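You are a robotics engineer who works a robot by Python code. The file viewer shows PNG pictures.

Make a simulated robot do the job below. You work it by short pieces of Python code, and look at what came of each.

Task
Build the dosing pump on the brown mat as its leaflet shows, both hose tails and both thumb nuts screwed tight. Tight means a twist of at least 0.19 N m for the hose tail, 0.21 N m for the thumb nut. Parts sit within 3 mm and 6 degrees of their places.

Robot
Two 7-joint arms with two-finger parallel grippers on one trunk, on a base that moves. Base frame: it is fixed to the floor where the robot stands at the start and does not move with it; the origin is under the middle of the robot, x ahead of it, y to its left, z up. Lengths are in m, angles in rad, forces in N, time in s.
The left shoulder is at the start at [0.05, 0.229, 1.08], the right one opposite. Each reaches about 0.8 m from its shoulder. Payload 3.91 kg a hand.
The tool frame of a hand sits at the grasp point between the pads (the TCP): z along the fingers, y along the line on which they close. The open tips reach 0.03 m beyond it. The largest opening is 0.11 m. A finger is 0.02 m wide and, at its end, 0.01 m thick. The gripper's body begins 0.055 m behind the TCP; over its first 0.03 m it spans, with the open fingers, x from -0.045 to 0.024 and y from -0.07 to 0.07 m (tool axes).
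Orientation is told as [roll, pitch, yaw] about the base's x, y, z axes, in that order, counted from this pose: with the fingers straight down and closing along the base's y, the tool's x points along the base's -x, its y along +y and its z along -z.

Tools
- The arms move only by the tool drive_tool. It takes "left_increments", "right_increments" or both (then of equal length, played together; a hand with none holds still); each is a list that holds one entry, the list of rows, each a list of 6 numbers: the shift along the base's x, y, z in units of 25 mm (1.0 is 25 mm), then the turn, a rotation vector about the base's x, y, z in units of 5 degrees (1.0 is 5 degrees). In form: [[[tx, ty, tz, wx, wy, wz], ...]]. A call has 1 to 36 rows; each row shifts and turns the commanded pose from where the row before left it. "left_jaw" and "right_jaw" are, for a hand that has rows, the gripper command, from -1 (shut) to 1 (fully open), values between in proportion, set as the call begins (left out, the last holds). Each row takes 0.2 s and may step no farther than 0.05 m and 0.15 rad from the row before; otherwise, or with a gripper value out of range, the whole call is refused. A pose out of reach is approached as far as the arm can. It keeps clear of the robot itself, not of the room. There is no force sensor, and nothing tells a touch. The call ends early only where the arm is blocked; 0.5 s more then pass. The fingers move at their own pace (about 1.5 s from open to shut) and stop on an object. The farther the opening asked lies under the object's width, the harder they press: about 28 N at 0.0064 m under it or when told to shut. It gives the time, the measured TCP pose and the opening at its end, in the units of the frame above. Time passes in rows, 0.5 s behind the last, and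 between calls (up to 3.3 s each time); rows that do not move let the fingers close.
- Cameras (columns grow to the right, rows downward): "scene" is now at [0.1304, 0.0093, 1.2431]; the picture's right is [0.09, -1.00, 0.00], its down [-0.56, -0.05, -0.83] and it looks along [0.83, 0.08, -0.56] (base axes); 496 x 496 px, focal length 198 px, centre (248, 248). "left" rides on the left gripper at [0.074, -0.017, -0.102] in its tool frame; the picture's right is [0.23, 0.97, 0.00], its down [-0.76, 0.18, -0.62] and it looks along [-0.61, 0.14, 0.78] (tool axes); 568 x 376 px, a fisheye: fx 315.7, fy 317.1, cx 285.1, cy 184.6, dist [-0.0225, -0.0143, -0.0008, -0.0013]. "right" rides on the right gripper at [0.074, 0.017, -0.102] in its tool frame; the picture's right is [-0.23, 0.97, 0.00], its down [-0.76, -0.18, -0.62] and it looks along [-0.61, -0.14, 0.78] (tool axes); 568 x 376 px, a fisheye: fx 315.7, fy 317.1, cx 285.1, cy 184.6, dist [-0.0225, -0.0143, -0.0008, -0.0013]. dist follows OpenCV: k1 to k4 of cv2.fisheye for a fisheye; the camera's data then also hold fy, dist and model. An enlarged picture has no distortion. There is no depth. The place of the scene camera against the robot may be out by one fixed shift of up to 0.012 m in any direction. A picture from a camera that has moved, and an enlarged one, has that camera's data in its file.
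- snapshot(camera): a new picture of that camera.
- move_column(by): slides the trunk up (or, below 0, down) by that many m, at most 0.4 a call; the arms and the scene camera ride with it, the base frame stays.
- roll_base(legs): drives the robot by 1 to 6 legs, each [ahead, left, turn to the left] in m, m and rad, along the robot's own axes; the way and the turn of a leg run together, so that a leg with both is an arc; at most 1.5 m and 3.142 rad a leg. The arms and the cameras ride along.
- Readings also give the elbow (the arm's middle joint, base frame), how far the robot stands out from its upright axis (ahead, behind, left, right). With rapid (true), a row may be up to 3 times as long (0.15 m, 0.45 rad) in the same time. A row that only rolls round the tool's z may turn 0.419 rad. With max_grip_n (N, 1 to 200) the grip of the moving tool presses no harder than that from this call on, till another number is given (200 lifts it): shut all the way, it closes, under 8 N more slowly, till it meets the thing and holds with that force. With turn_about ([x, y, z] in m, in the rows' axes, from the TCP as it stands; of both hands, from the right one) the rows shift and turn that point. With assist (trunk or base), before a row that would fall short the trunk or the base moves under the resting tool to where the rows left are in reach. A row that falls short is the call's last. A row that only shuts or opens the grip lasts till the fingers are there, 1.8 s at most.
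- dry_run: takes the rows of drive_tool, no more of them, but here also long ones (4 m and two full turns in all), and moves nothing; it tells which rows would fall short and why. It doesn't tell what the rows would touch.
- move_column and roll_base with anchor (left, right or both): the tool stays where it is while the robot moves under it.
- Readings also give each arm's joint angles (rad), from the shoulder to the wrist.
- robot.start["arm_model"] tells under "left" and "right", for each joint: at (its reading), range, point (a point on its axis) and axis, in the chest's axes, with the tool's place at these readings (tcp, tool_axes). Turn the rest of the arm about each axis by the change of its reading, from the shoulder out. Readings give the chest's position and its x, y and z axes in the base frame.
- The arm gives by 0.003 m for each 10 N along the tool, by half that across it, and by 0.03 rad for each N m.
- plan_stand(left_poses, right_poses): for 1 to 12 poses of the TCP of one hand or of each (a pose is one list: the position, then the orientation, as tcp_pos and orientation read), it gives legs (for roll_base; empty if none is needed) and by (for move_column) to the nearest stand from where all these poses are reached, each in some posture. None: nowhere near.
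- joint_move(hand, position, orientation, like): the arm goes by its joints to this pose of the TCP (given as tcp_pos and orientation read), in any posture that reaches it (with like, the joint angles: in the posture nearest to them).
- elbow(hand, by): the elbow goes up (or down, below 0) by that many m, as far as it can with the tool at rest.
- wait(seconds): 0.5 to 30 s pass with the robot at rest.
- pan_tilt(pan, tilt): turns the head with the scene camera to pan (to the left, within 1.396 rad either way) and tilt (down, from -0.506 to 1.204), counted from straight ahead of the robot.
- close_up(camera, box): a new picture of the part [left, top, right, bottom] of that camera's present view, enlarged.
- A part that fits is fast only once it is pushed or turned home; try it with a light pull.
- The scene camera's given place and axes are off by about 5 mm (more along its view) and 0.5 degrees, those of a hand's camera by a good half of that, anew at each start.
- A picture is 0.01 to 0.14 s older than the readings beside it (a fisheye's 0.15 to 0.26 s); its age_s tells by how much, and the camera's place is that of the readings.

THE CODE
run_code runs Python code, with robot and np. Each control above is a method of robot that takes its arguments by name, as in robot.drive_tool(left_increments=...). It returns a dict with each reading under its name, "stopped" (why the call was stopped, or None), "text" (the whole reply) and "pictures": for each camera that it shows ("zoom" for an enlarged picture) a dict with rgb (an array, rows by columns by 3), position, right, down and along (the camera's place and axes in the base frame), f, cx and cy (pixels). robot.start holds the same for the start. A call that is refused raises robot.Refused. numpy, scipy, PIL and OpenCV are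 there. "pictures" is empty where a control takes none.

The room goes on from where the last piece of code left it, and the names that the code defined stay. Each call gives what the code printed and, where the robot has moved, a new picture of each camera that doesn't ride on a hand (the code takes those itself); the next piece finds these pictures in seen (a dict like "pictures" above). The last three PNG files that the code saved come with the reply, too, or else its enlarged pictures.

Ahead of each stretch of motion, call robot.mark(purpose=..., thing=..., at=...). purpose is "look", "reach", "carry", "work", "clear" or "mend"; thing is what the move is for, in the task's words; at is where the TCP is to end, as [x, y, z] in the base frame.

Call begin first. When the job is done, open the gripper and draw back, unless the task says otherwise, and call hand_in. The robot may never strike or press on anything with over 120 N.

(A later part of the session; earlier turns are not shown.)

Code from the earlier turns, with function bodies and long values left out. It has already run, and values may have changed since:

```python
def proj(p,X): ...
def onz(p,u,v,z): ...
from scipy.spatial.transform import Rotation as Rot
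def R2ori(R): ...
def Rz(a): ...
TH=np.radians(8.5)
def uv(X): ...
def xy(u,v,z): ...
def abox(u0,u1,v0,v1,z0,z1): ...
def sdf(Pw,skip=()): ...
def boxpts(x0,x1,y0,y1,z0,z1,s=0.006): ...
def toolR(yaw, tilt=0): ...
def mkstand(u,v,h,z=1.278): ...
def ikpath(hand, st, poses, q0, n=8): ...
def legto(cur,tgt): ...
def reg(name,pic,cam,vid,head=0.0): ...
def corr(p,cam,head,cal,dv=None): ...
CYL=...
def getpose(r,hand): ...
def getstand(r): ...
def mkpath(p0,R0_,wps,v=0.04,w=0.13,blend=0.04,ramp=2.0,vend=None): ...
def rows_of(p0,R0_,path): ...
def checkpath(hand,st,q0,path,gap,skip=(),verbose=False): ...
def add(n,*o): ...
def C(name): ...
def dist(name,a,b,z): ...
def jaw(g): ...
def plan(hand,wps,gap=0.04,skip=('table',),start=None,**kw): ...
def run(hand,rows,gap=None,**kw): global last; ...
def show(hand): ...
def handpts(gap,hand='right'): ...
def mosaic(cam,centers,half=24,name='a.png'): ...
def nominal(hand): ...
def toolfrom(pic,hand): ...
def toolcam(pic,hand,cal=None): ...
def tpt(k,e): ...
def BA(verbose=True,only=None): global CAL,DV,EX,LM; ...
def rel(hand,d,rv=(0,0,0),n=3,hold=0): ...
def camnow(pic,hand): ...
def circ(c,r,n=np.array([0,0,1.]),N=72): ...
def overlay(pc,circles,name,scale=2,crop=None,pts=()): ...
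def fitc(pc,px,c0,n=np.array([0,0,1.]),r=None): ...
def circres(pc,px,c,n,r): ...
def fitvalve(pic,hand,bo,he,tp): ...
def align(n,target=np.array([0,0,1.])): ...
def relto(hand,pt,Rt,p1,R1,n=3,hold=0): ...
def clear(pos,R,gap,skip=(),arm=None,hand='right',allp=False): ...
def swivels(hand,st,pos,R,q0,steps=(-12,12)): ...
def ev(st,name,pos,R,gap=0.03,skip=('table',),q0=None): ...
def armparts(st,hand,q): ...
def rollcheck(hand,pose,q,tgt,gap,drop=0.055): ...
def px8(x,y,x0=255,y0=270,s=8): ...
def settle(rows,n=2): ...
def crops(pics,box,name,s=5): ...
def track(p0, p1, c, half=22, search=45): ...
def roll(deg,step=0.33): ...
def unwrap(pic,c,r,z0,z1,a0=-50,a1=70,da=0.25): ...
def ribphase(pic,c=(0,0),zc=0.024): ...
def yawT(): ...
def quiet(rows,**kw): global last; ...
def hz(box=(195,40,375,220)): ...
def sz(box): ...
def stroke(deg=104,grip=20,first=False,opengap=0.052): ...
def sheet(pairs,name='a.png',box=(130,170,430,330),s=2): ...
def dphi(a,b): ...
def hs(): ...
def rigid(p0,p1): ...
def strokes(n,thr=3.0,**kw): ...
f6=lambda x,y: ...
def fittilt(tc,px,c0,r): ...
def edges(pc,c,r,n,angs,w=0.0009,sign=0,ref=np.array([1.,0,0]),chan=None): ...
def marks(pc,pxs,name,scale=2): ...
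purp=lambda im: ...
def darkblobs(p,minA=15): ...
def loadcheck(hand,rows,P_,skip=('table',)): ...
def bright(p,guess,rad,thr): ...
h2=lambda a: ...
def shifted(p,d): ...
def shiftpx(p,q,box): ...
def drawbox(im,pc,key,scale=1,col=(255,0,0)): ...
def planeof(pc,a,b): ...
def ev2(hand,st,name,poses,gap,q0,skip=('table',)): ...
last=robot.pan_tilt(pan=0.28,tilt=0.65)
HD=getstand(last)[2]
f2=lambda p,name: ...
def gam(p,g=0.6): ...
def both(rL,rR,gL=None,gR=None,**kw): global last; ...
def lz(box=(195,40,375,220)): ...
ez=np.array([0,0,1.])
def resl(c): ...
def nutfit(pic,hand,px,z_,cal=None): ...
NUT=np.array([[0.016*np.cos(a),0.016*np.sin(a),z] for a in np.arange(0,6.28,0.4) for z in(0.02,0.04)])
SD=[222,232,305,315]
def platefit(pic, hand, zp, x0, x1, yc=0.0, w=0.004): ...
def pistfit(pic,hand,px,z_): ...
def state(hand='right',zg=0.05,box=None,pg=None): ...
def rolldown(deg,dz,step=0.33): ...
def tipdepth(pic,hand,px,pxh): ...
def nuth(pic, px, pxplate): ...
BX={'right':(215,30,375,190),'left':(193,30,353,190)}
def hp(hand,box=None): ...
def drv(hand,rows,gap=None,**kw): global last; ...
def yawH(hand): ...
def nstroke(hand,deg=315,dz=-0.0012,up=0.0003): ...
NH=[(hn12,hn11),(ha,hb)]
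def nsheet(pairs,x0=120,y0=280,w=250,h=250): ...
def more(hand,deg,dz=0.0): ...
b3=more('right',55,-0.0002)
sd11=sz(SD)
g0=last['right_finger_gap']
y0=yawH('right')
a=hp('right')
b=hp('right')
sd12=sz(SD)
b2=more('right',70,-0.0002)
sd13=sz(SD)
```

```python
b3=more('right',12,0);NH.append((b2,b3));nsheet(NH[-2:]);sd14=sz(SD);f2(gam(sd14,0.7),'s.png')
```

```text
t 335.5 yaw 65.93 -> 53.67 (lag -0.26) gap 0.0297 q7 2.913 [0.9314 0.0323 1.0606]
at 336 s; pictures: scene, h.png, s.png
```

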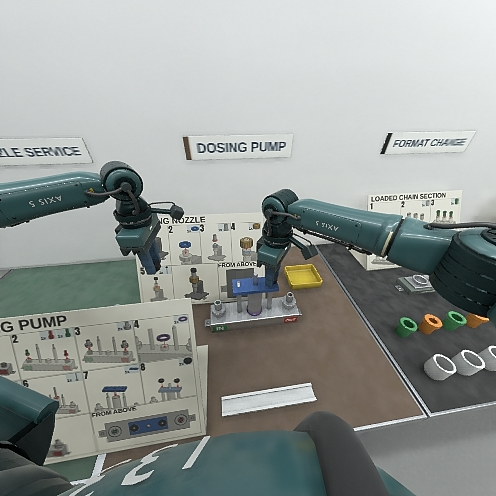

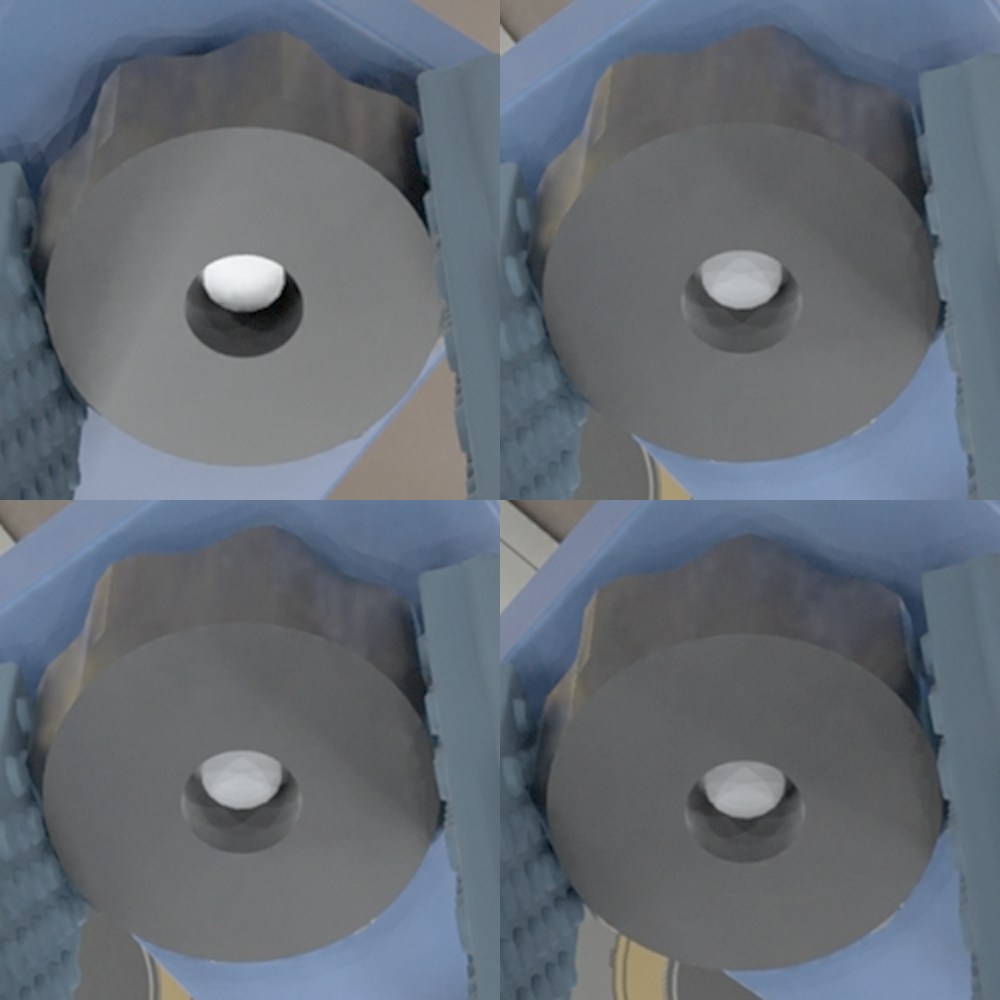

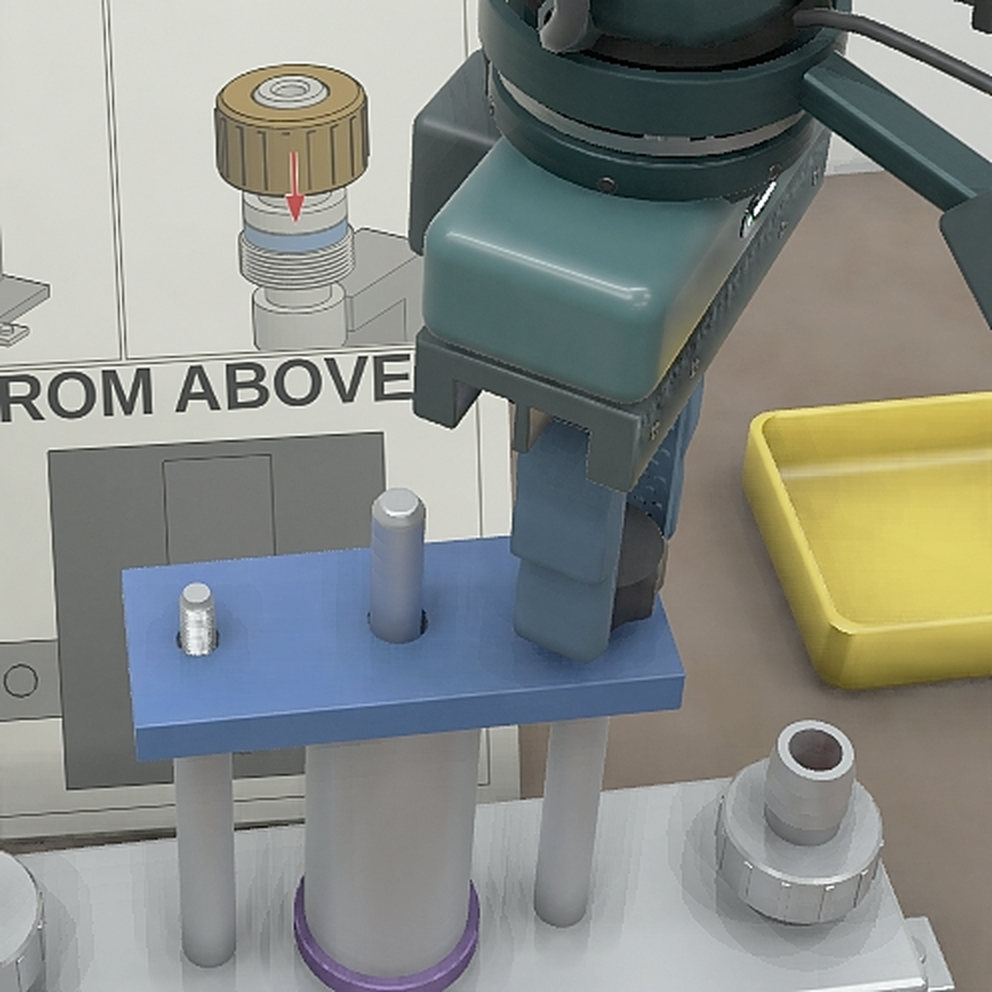

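```python
robot.mark(purpose='clear',thing='thumb nut',at=[float(x) for x in xy(0.82,-0.2,1.13)])
y0=yawH('right');q0=last['right_joint angles'][6]
drv('right',[[0.]*6,[0,0,0.002/0.025,0,0,0]],gap=0.04)
print('spring back deg',round(yawH('right')-y0,2),'q7',q0,last['right_joint angles'][6],last['right_finger_gap'])
CYL['nutR']=(0.931,0.0335,1.02,1.042,0.0165)
pR,RR=getpose(last,'right')
rowsR=plan('right',[(pR+[0,0,0.045],RR,0.025),(xy(0.83,-0.20,1.14),toolR(85),0.04)],gap=0.04,skip=('table',))
rowsL=plan('left',[(xy(0.931,0.1258,1.115),toolR(90),0.022)],gap=0.03,skip=('table',));loadcheck('left',rowsL,NUT)
def pairdist(rL,rR):
    n=max(len(rL),len(rR));S={h_:list(getpose(last,h_)) for h_ in('left','right')};out=[]
    for i in range(n):
        Pts={}
        for h_,rr in(('left',rL),('right',rR)):
            if i<len(rr):
                S[h_][0]=S[h_][0]+np.array(rr[i][:3])*0.025;S[h_][1]=Rot.from_rotvec(np.array(rr[i][3:])*np.radians(5)).as_matrix()@S[h_][1]
            Pts[h_]=[(S[h_][0]+P_@S[h_][1].T,r_) for P_,r_ in handpts(0.04,h_).values()]
        out.append(round(min(np.linalg.norm(a_[::3,None]-b_[None,::3],axis=2).min()-ra-rb for a_,ra in Pts['left'] for b_,rb in Pts['right']),3))
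    return out
print(pairdist(rowsL,rowsR))
```

```text
spring back deg -0.69 q7 2.913 2.923 0.04
rows 11 ik err 0.0001 q [ 1.66  0.67 -1.56  1.57 -1.5   1.64  2.14] [(0.0033, 0, ('fing', 'nutR')), (0.015, 0, ('fing', 'rodRt')), (0.0157, 0, ('fing', 'plate')), (0.0201, 0, ('fing', 'pistonP')), (0.0288, 0, ('fing', 'cylP'))]
dry: every row is in reach
rows 12 ik err 0.0001 q [ 1.69  0.66 -1.66  1.73 -1.48  1.54 -0.1 ] [(0.0413, 11, ('fing', 'pistonP')), (0.047, 11, ('fing', 'rodLt')), (0.0625, 10, ('fing', 'plate')), (0.0753, 11, ('fing', 'rodL')), (0.0771, 7, ('body', 'pumpleaf'))]
dry: left hand would fall short: row 10, 11, 12 (row 10: the arm would meet the other arm; short by 0.02 m and 0.0 rad; the last pose is in reach with the trunk moved by -0.1 m; with assist the robot looks for a place from which the rows are in reach)
load [((0.029, 11), 'pistonP'), ((0.0372, 9), 'rodLt'), ((0.0535, 11), 'plate'), ((0.0661, 9), 'rodL'), ((0.0667, 11), 'cylP')]
[np.float64(0.132), np.float64(0.12), np.float64(0.114), np.float64(0.122), np.float64(0.138), np.float64(0.154), np.float64(0.171), np.float64(0.188), np.float64(0.205), np.float64(0.21), np.float64(0.207), np.float64(0.202)]
at 337 s; pictures: scene
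```

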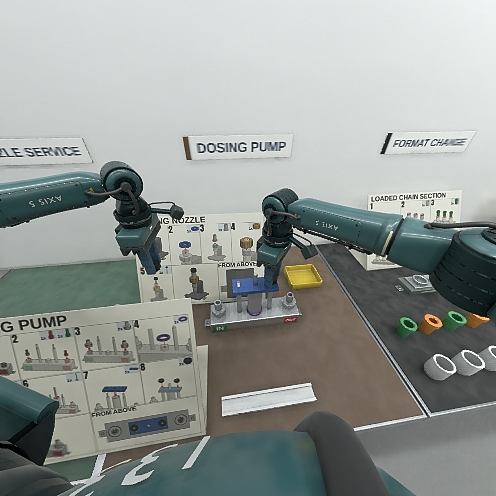

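```python
rL=settle([[0.]*6]+rowsL,2);rR=rowsR+[[0.]*6]*(len(rL)-len(rowsR))
t_=robot.dry_run(left_increments=[rL],right_increments=[rR])['text'];print(t_)
if 'short' not in t_:
    robot.mark(purpose='carry',thing='thumb nut',at=[float(x) for x in xy(0.931,0.126,1.065)])
    both(rL,rR)
    SD=[206,232,289,315]
    ln4=hp('left');sd15=sz(SD);f2(gam(ln4,0.8),'l.png');f2(gam(sd15,0.8),'s.png')
```

```text
every row is in reach
t 339.6 stopped None uvz [0.9312 0.1262 1.1146] rpy(table) [ 0.2  0.3 90. ] gap 0.0293 q [1.707, 0.667, -1.693, 1.733, -1.468, 1.513, -0.099] elbow [0.8828 0.4221 1.3174] chestz 1.2851
t 339.6 stopped None uvz [ 0.8299 -0.1993  1.1404] rpy(table) [-0.2  0.2 85.1] gap 0.04 q [1.677, 0.674, -1.585, 1.566, -1.491, 1.623, 2.136] elbow [ 0.5549 -0.3198  1.3107] chestz 1.2851
at 340 s; pictures: scene, l.png, s.png
```

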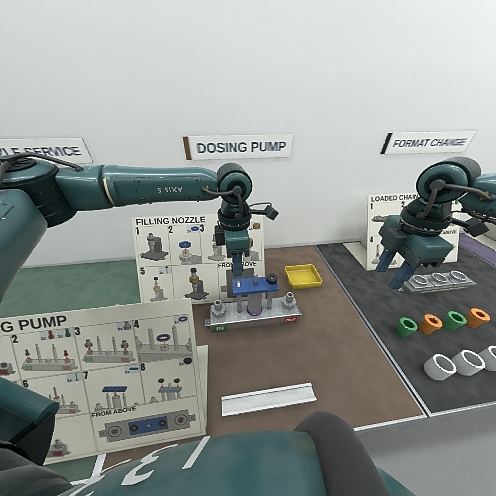

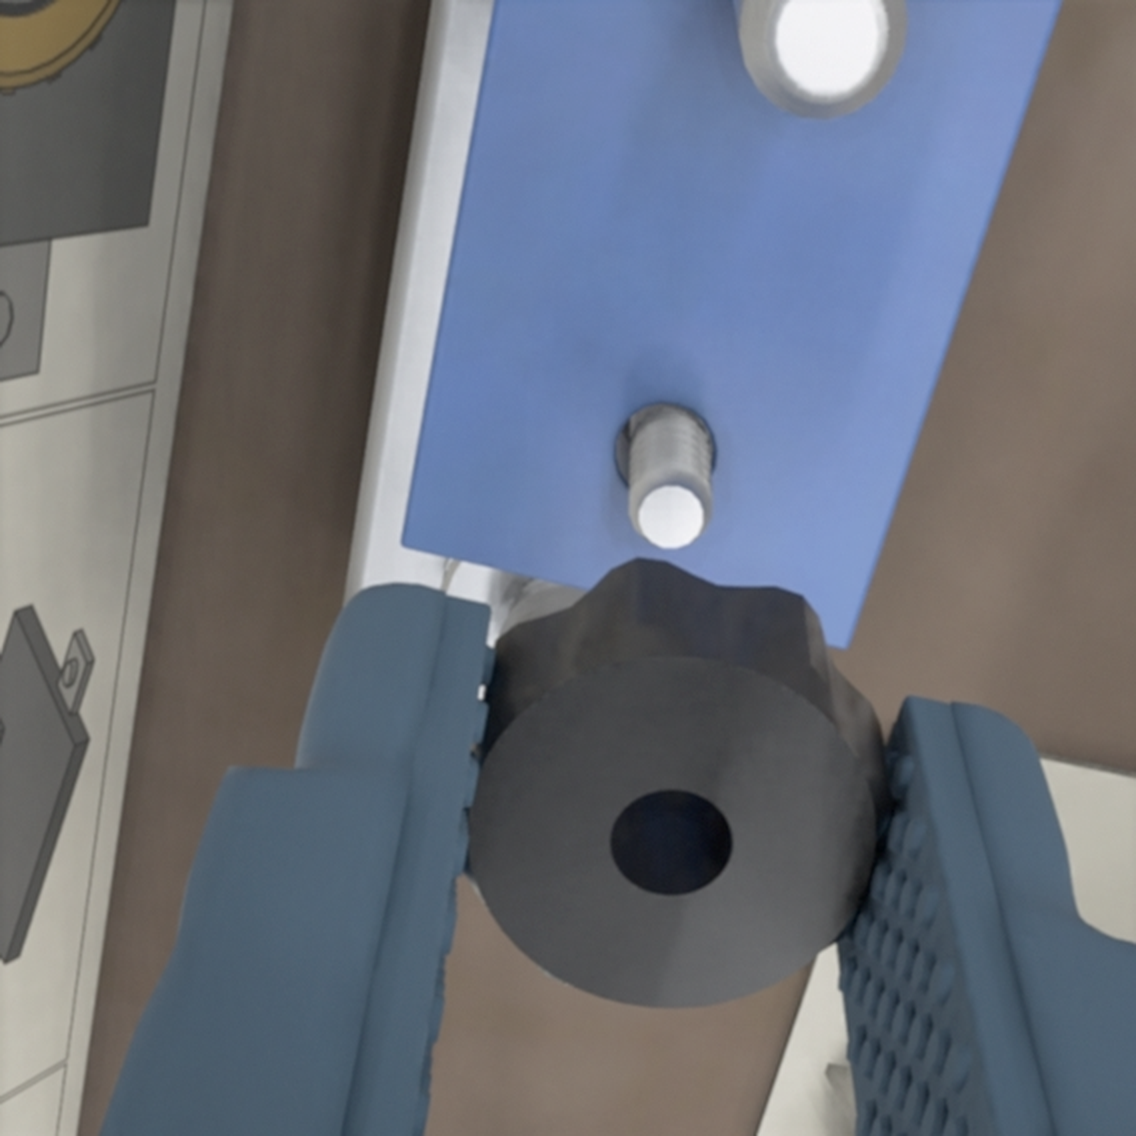

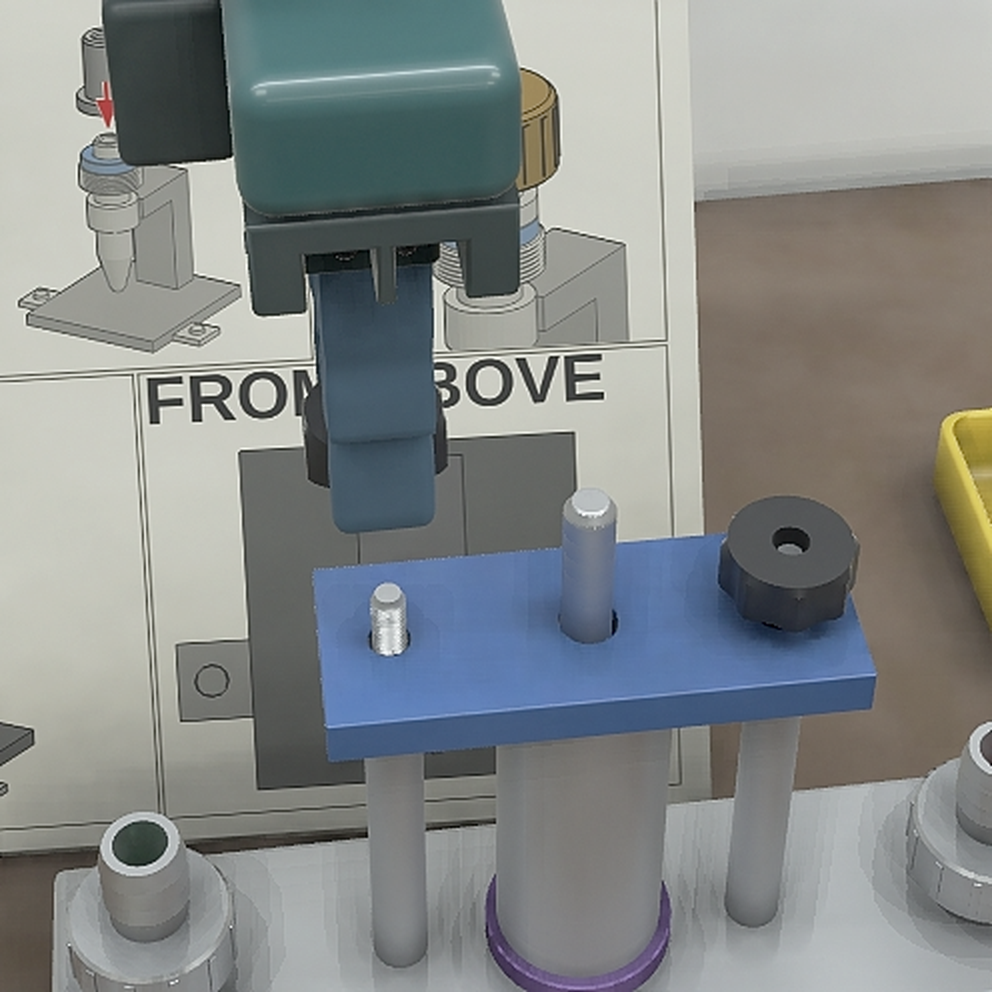

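```python
BX['left']=(193,18,363,188);ln4b=hp('left')
tc=toolcam(ln4,'left');pt,Rt=toolfrom(ln4,'left');print(uv(pt),np.degrees(R2ori(Rz(TH).T@Rt)))
NLc=nutfit(ln4,'left',(671,842),0.020)
a,_=bright(ln4,h2((670,516)),19,235);print(a*2)
z4,y4,a4=platefit(ln4,'left',0.094,0.0,0.04,0.0);print(z4,y4,a4)
t4=onz(tc,*a,z4-0.0165);print('tip',t4.round(4))
tcb=toolcam(ln4b,'left');g=proj(tcb,[0.0455,0,z4-0.0355]);p4=pistfit(ln4b,'left',(g[0]*2,g[1]*2),z4-0.0355);print(p4)
scn=corr(sd15,'scene',HD,CAL)
for X in ([0.0098,0.025,0.029],[-0.0098,0.025,0.029]): print(proj(scn,pt+Rt@np.array(X))*2+.5)
print('nut axis',proj(scn,pt+Rt@np.array([0.0002,0,0.026]))*2+.5,'rod tip',proj(scn,pt+Rt@t4)*2+.5)
```

```text
[0.9313 0.1279 1.1136] [ 0.1249  0.2288 90.1217]
left 0.02 hole [0.0003 0.     0.02  ] 0.00435 rim [0.0004 0.0003 0.02  ] 0.01456 0.00108
[687.6731 528.4231]
0.09108265189478403 -0.001001263469770114 [0.95 0.9 ]
tip [0.0012 0.0014 0.0746]
(array([0.047 , 0.0002, 0.0556]), np.float64(0.0059756657069054454), 3.7192897457736726e-05)
[432.958 516.407]
[336.9997 525.5981]
nut axis [374.5334 426.5691] rod tip [386.7877 590.4739]
at 340 s; pictures: 667_zoom.png
```

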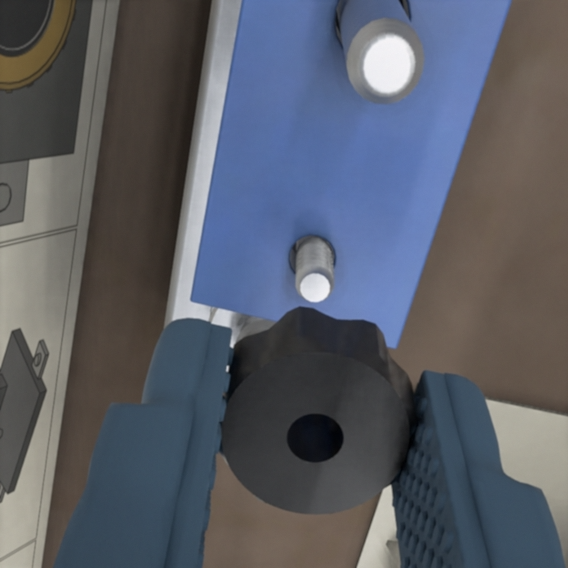

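```python
c0=onz(tc,*h2((670,516)),z4-0.0165);e=edges(tc,c0,0.003,ez,np.arange(0,360,15),w=0.0006,sign=-1);ft=fitc(tc,e,c0);t4=ft[0];print(c0.round(4),ft)
print('rod tip in head picture',proj(scn,pt+Rt@t4)*2+.5,'seen (387.5,593); nut seen centred at x',(304+447)/2)
```

```text
[ 0.002  -0.0005  0.0746] (array([ 0.0019, -0.0004,  0.0746]), np.float64(0.002954084279005428), 7.172471577135148e-05)
rod tip in head picture [389.3461 584.0803] seen (387.5,593); nut seen centred at x 375.5
at 340 s; pictures: none, as the robot has not moved
```

```python
X1=pt+Rt@np.array([0.0013,-0.0003,0.076]);n1_=pt+Rt@np.array([0.0002,0.0001,0.040]);d=X1+[0,0,0.003]-n1_;print(uv(d))
run('left',rel('left',d,n=5,hold=2))
ln5=hp('left');sd16=sz(SD);f2(gam(ln5,0.8),'l.png');f2(gam(sd16,0.8),'s.png')
z4b,y4b,a4b=platefit(ln4b,'left',0.092,0.012,0.04,0.0)
def stateL(pic,zg):
    z,y,an=platefit(pic,'left',zg,0.016,0.04);tc=toolcam(pic,'left')
    g=proj(tc,[0.0465,y+0.001,z-0.0355]);pf=pistfit(pic,'left',(g[0]*2,g[1]*2),z-0.0355)
    print('plate depth %.4f y %.4f'%(z,y),an,'piston',pf[0].round(4),round(pf[1],4),round(pf[2],5));return z,y,pf[0]
s4_=stateL(ln4b,0.092);s5_=stateL(ln5,0.058)
print('rod tip now',(t4+s5_[2]-s4_[2]).round(4),'y by plate',round(t4[1]+s5_[1]-s4_[1],4))
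```

```text
[ 0.0003 -0.0012 -0.033 ]
t 341.1 stopped None uvz [0.9306 0.1238 1.0808] rpy(table) [ 0.1  0.2 90. ] gap 0.0293 q [1.649, 0.66, -1.719, 1.728, -1.522, 1.457, -0.094] elbow [0.8834 0.4192 1.3055] chestz 1.2851
plate depth 0.0910 y -0.0010 [0.9  0.82] piston [0.047  0.0002 0.0555] 0.006 4e-05
plate depth 0.0587 y -0.0006 [0.77 0.75] piston [0.0458 0.0004 0.0232] 0.006 5e-05
rod tip now [ 0.0008 -0.0002  0.0423] y by plate -0.0001
at 341 s; pictures: scene, l.png, s.png
```

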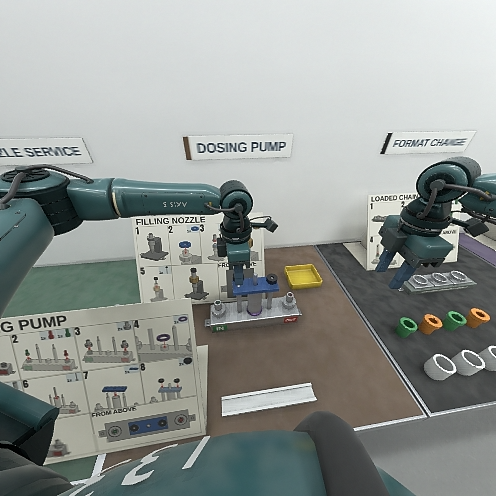

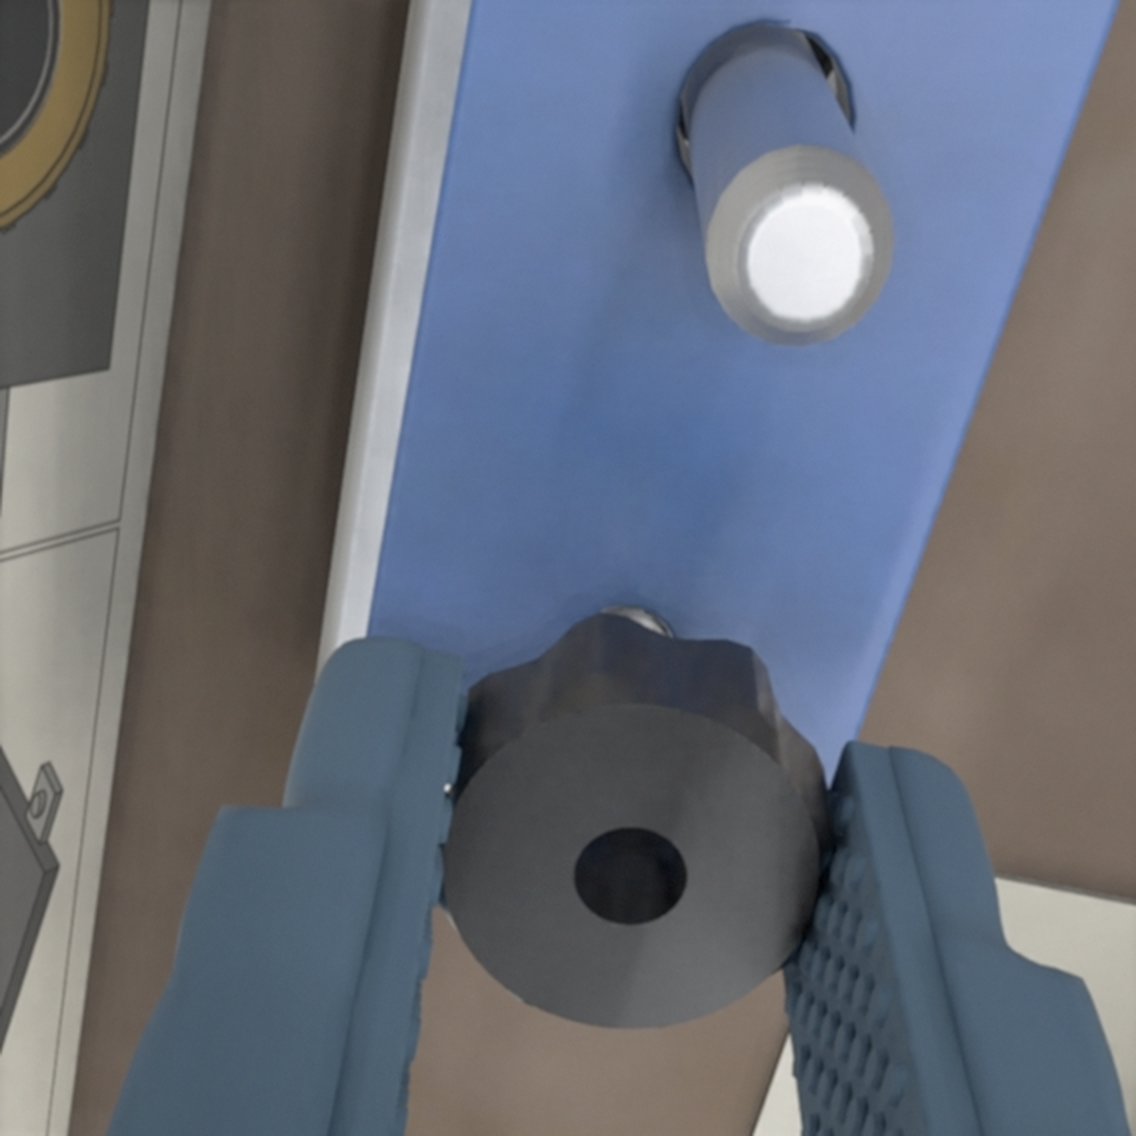

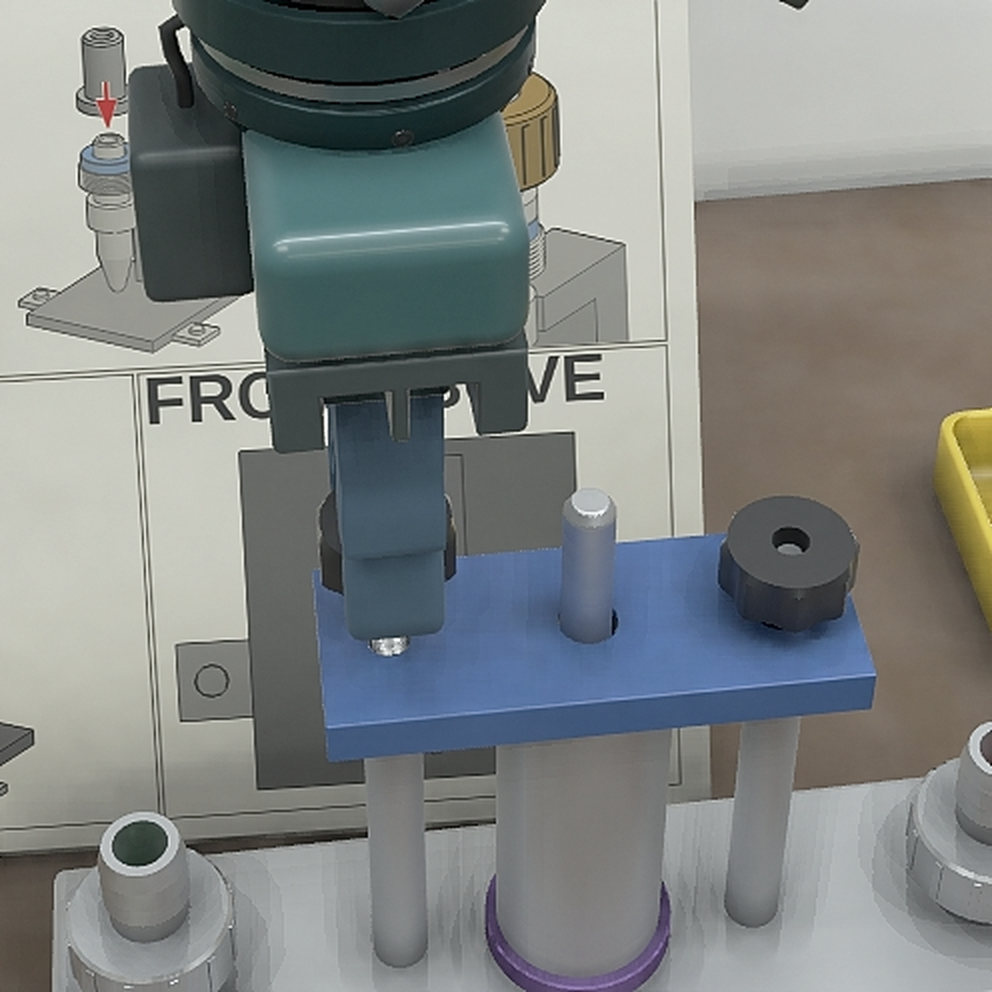

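```python
run('left',rel('left',[0,0,-0.008],n=4,hold=2))
ln6=hp('left');s6_=stateL(ln6,0.051)
if s5_[0]-s6_[0]>0.007:
    run('left',rel('left',[0,0,-(s6_[0]-0.040)],n=4,hold=2));ln7=hp('left');s7_=stateL(ln7,0.043)
else: ln7=ln6
nutfit(ln7,'left',(630,875),0.020)
sd17=sz(SD);f2(gam(ln7,0.7),'l.png');f2(gam(sd17,0.8),'s.png')
```

```text
t 342.4 stopped None uvz [0.9315 0.1239 1.0732] rpy(table) [ 0.1  0.3 90. ] gap 0.0293 q [1.635, 0.658, -1.726, 1.724, -1.536, 1.445, -0.094] elbow [0.8859 0.4192 1.2968] chestz 1.2851
plate depth 0.0510 y -0.0004 [0.73 0.75] piston [0.0456 0.0006 0.0155] 0.006 4e-05
t 343.7 stopped None uvz [0.9305 0.1249 1.0659] rpy(table) [ 0.1  0.2 90. ] gap 0.0292 q [1.621, 0.656, -1.731, 1.723, -1.548, 1.435, -0.094] elbow [0.8819 0.4193 1.2969] chestz 1.2852
plate depth 0.0442 y -0.0008 [0.8  0.79] piston [0.0459 0.0003 0.0087] 0.006 4e-05
left 0.02 hole [0.0002 0.0001 0.02  ] 0.00433 rim [0.0004 0.0001 0.02  ] 0.0146 0.00134
at 344 s; pictures: scene, l.png, s.png
```

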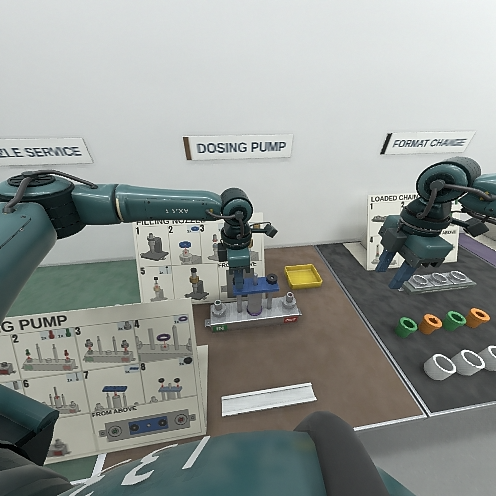

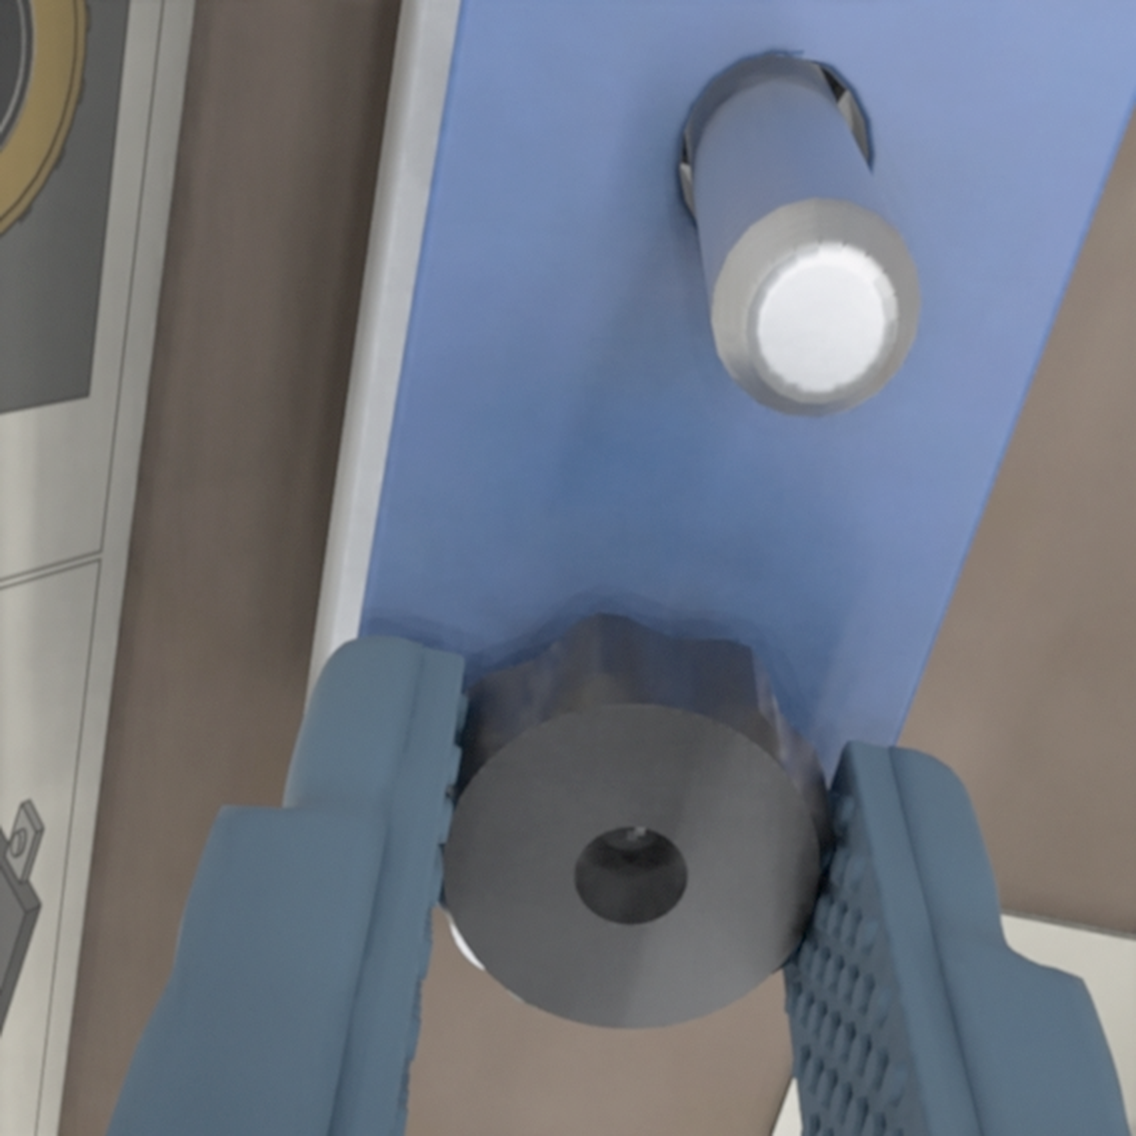

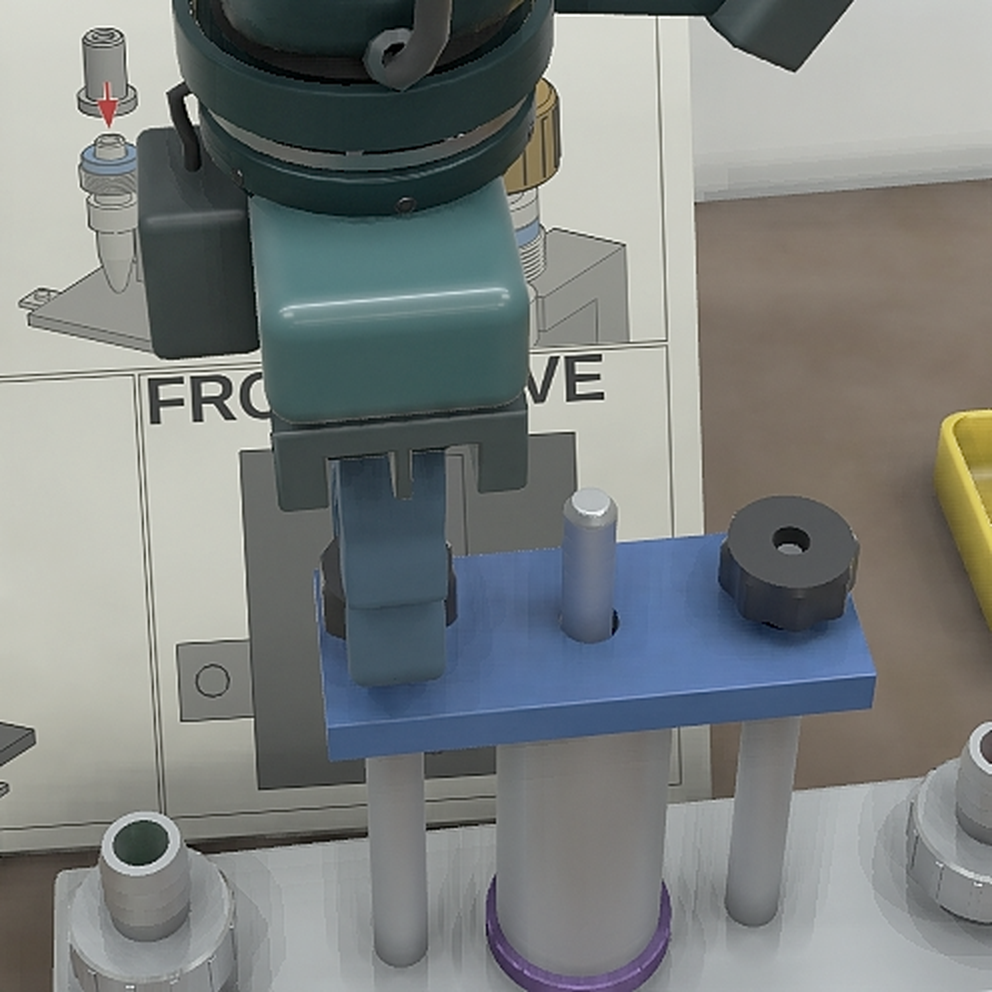

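```python
print(tipdepth(ln7,'left',(630,841),(630,875)),last["left joints allow a turn about the tool's z of"])
rows=settle(rolldown(-172,0.0004,0.3),2)
print(robot.dry_run(left_increments=[rows])['text'][:300])
robot.mark(purpose='work',thing='thumb nut',at=[float(x) for x in xy(0.931,0.1255,1.061)])
run('left',rows)
ln8=hp('left');NHL=[(ln7,ln8)];nsheet(NHL,x0=190,y0=280);sd18=sz(SD);f2(gam(sd18,0.7),'s.png')
```

```text
0.0106 [2.793, -2.967]
left hand would fall short: row 12, 13, 14 (row 12: joint 7 at its end (1 is at the shoulder); short by 0.0 m and 0.087 rad; another posture of the arm reaches the last pose; with assist the robot looks for a place from which the rows are in reach)
t 346.4 stopped None uvz [0.9306 0.124  1.0659] rpy(table) [  0.1   0.  -76.7] gap 0.0292 q [1.604, 0.653, -1.709, 1.723, -1.566, 1.452, -3.004] elbow [0.8827 0.4185 1.29  ] chestz 1.2851
at 346 s; pictures: scene, h.png, s.png
```

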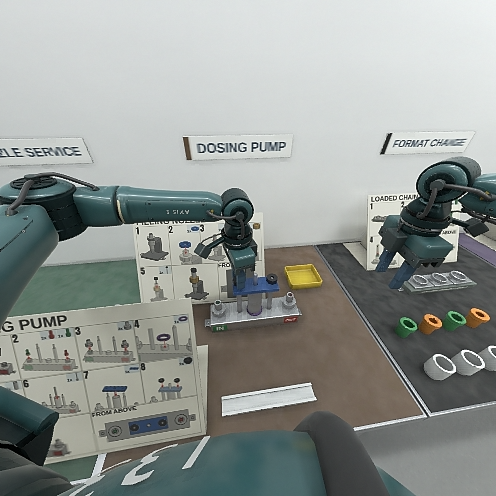

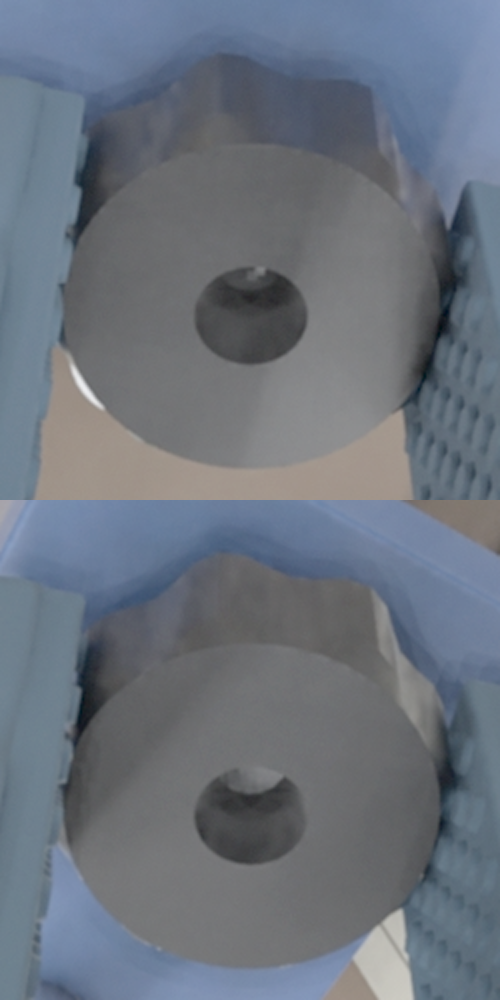

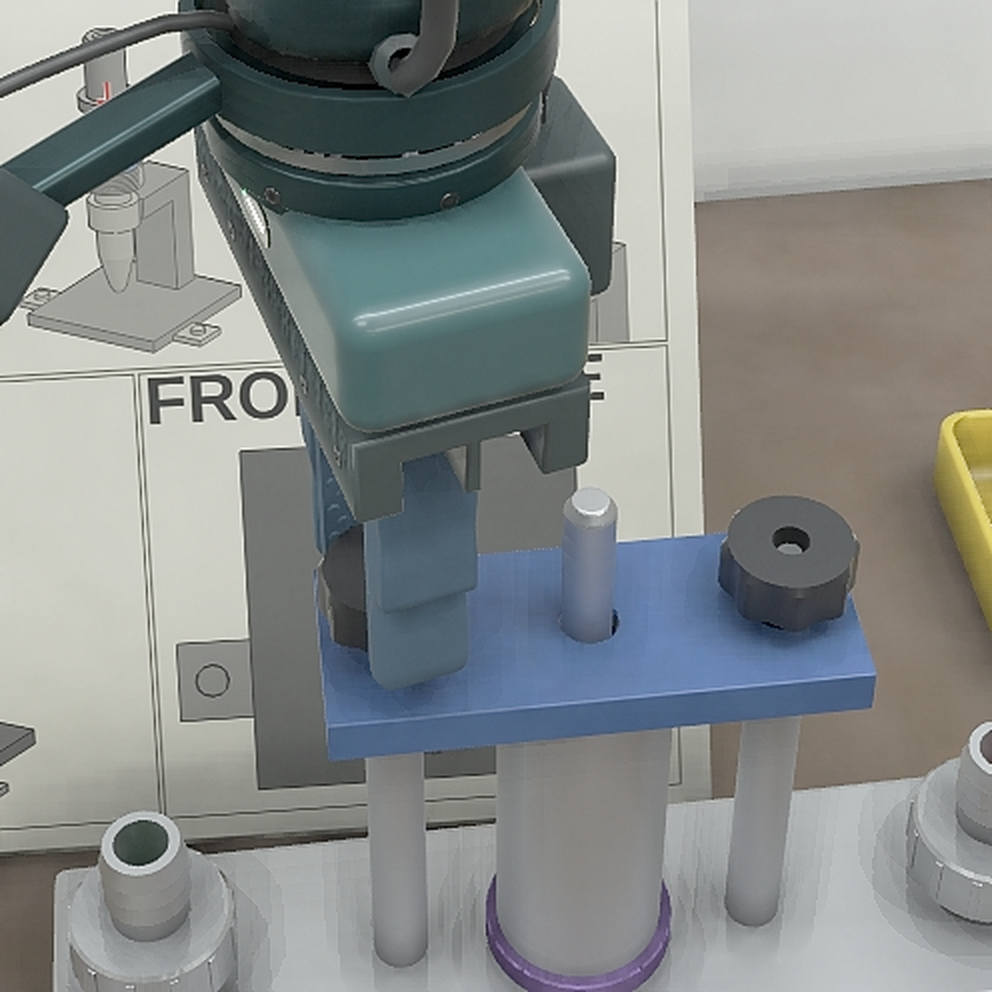

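```python
print(tipdepth(ln8,'left',(630,853),(630,875)))
rows=[[0,0,0.0008/0.025,0,0,0],[0,0,0.0008/0.025,0,0,0]]+roll(337,0.4)+[[0.]*6]
t_=robot.dry_run(left_increments=[rows])['text'];print(t_[:300])
if 'short' not in t_:
    run('left',rows,gap=0.038)
    ln9=hp('left');f2(gam(ln9,0.7),'l.png');sd19=sz(SD);f2(gam(sd19,0.7),'s.png')
    print(last["left joints allow a turn about the tool's z of"])
```

```text
0.0087
every row is in reach
t 350.8 stopped None uvz [0.9312 0.1234 1.0639] rpy(table) [  0.1   0.1 -99.8] gap 0.0382 q [1.648, 0.648, -1.765, 1.721, -1.534, 1.419, 2.878] elbow [0.8808 0.4156 1.2987] chestz 1.2833
[5.76, 0.0]
at 351 s; pictures: scene, l.png, s.png
```

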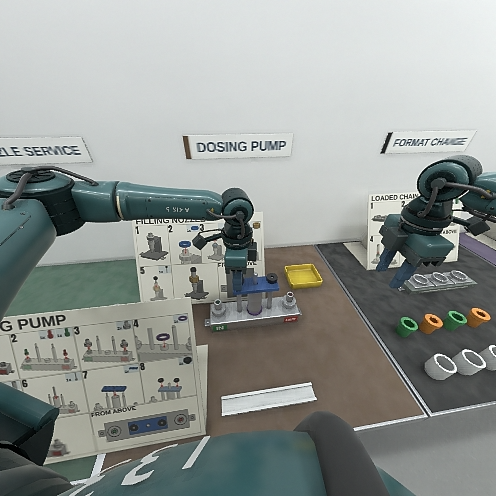

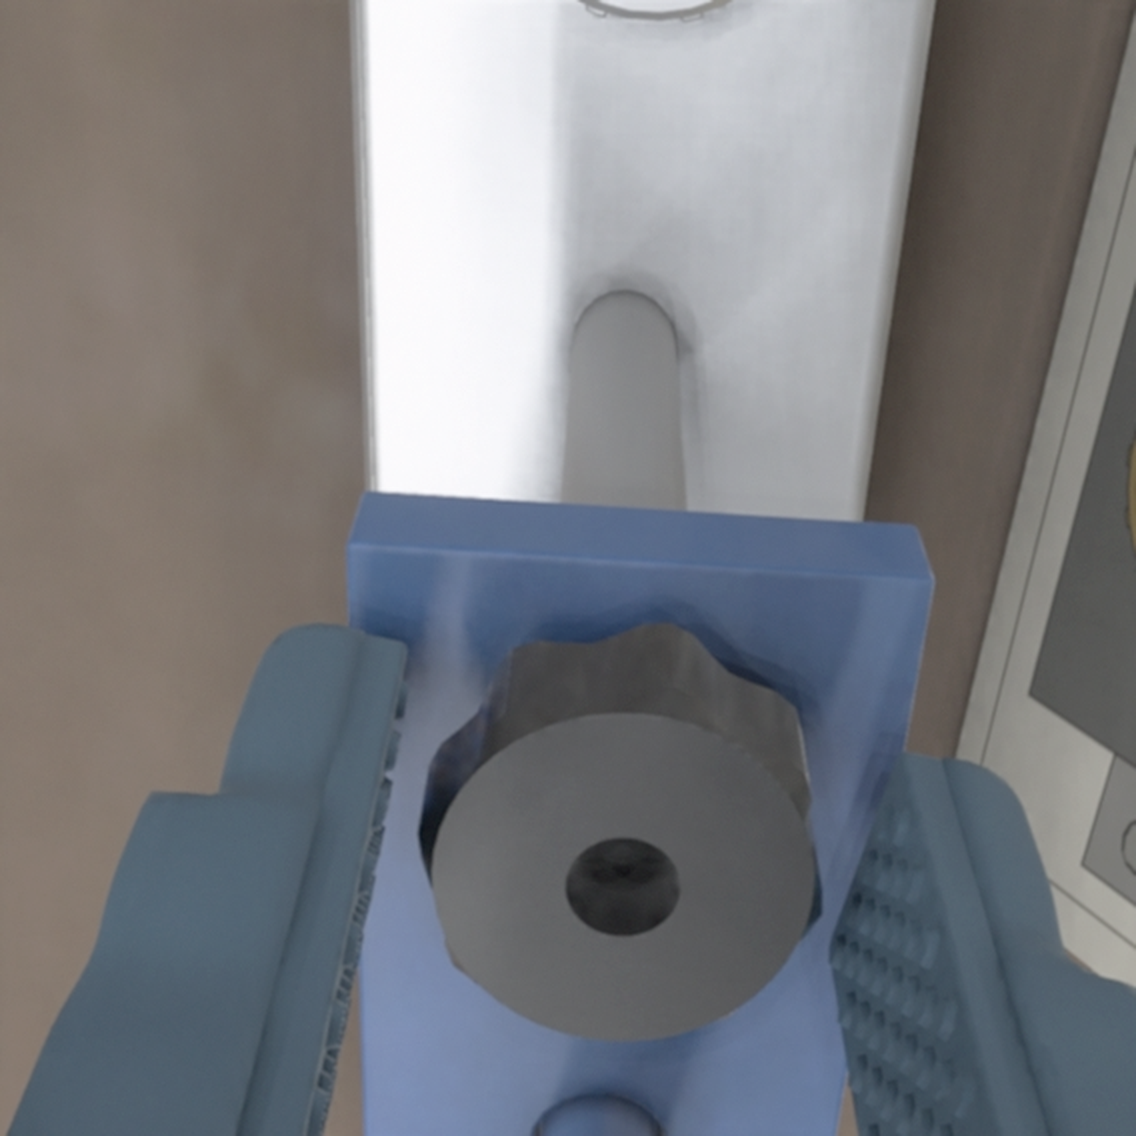

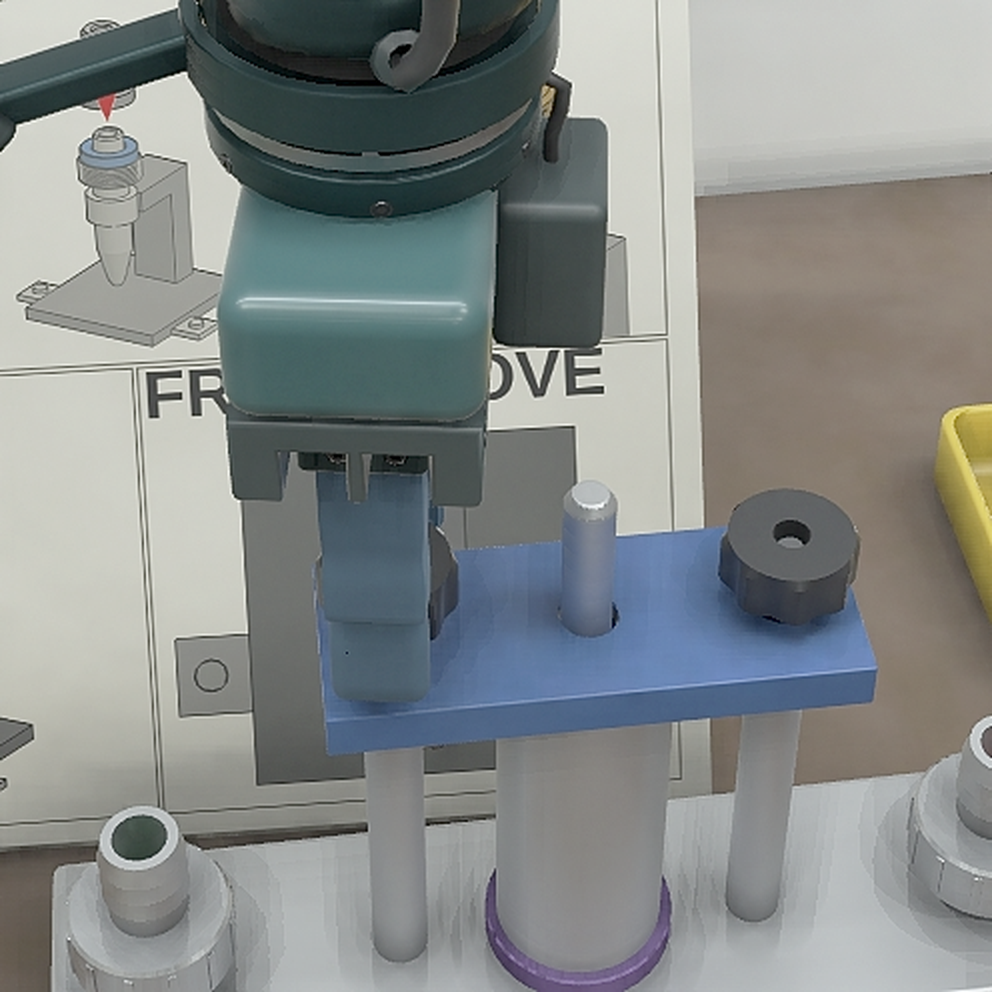

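```python
c=nutfit(ln9,'left',(622,887),0.0195);_,Rt=toolfrom(ln9,'left');d=Rt@np.array([c[0],c[1],0])*0.7;d[2]=0;print(uv(d))
rows=settle(rolldown(-330,-0.0011,0.33),2);t_=robot.dry_run(left_increments=[rows])['text'];print(t_[:200])
if 'short' not in t_:
    drv('left',[[*(d/0.025),0,0,0],[0.]*6],gap=0);g0=last['left_finger_gap'];y0=yawH('left');a=hp('left')
    drv('left',rows);b=hp('left');NHL.append((a,b))
    print('t',last['t'],'yaw %.1f -> %.1f'%(y0,yawH('left')),'gap',g0,last['left_finger_gap'],'q7',last['left_joint angles'][6],uv(getpose(last,'left')[0]))
    if not last['stopped']:
        NHL.append(nstroke('left',330,-0.0011,0.0005))
    nsheet(NHL[-3:],x0=190,y0=280);sd20=sz(SD);f2(gam(sd20,0.7),'s.png')
```

```text
left 0.0195 hole [-0.0005 -0.0004  0.0195] 0.0044 rim [-0.0005 -0.0004  0.0195] 0.01469 0.0003
[-0.0003 -0.0003  0.    ]
every row is in reach
t 355.8 yaw -99.8 -> -70.1 gap 0.0296 0.0296 q7 -2.887 [0.9299 0.1247 1.0619]
t 365.0 yaw -99.8 -> -70.3 gap 0.0302 0.0301 q7 -2.889 [0.9298 0.125  1.0614]
at 365 s; pictures: scene, h.png, s.png
```

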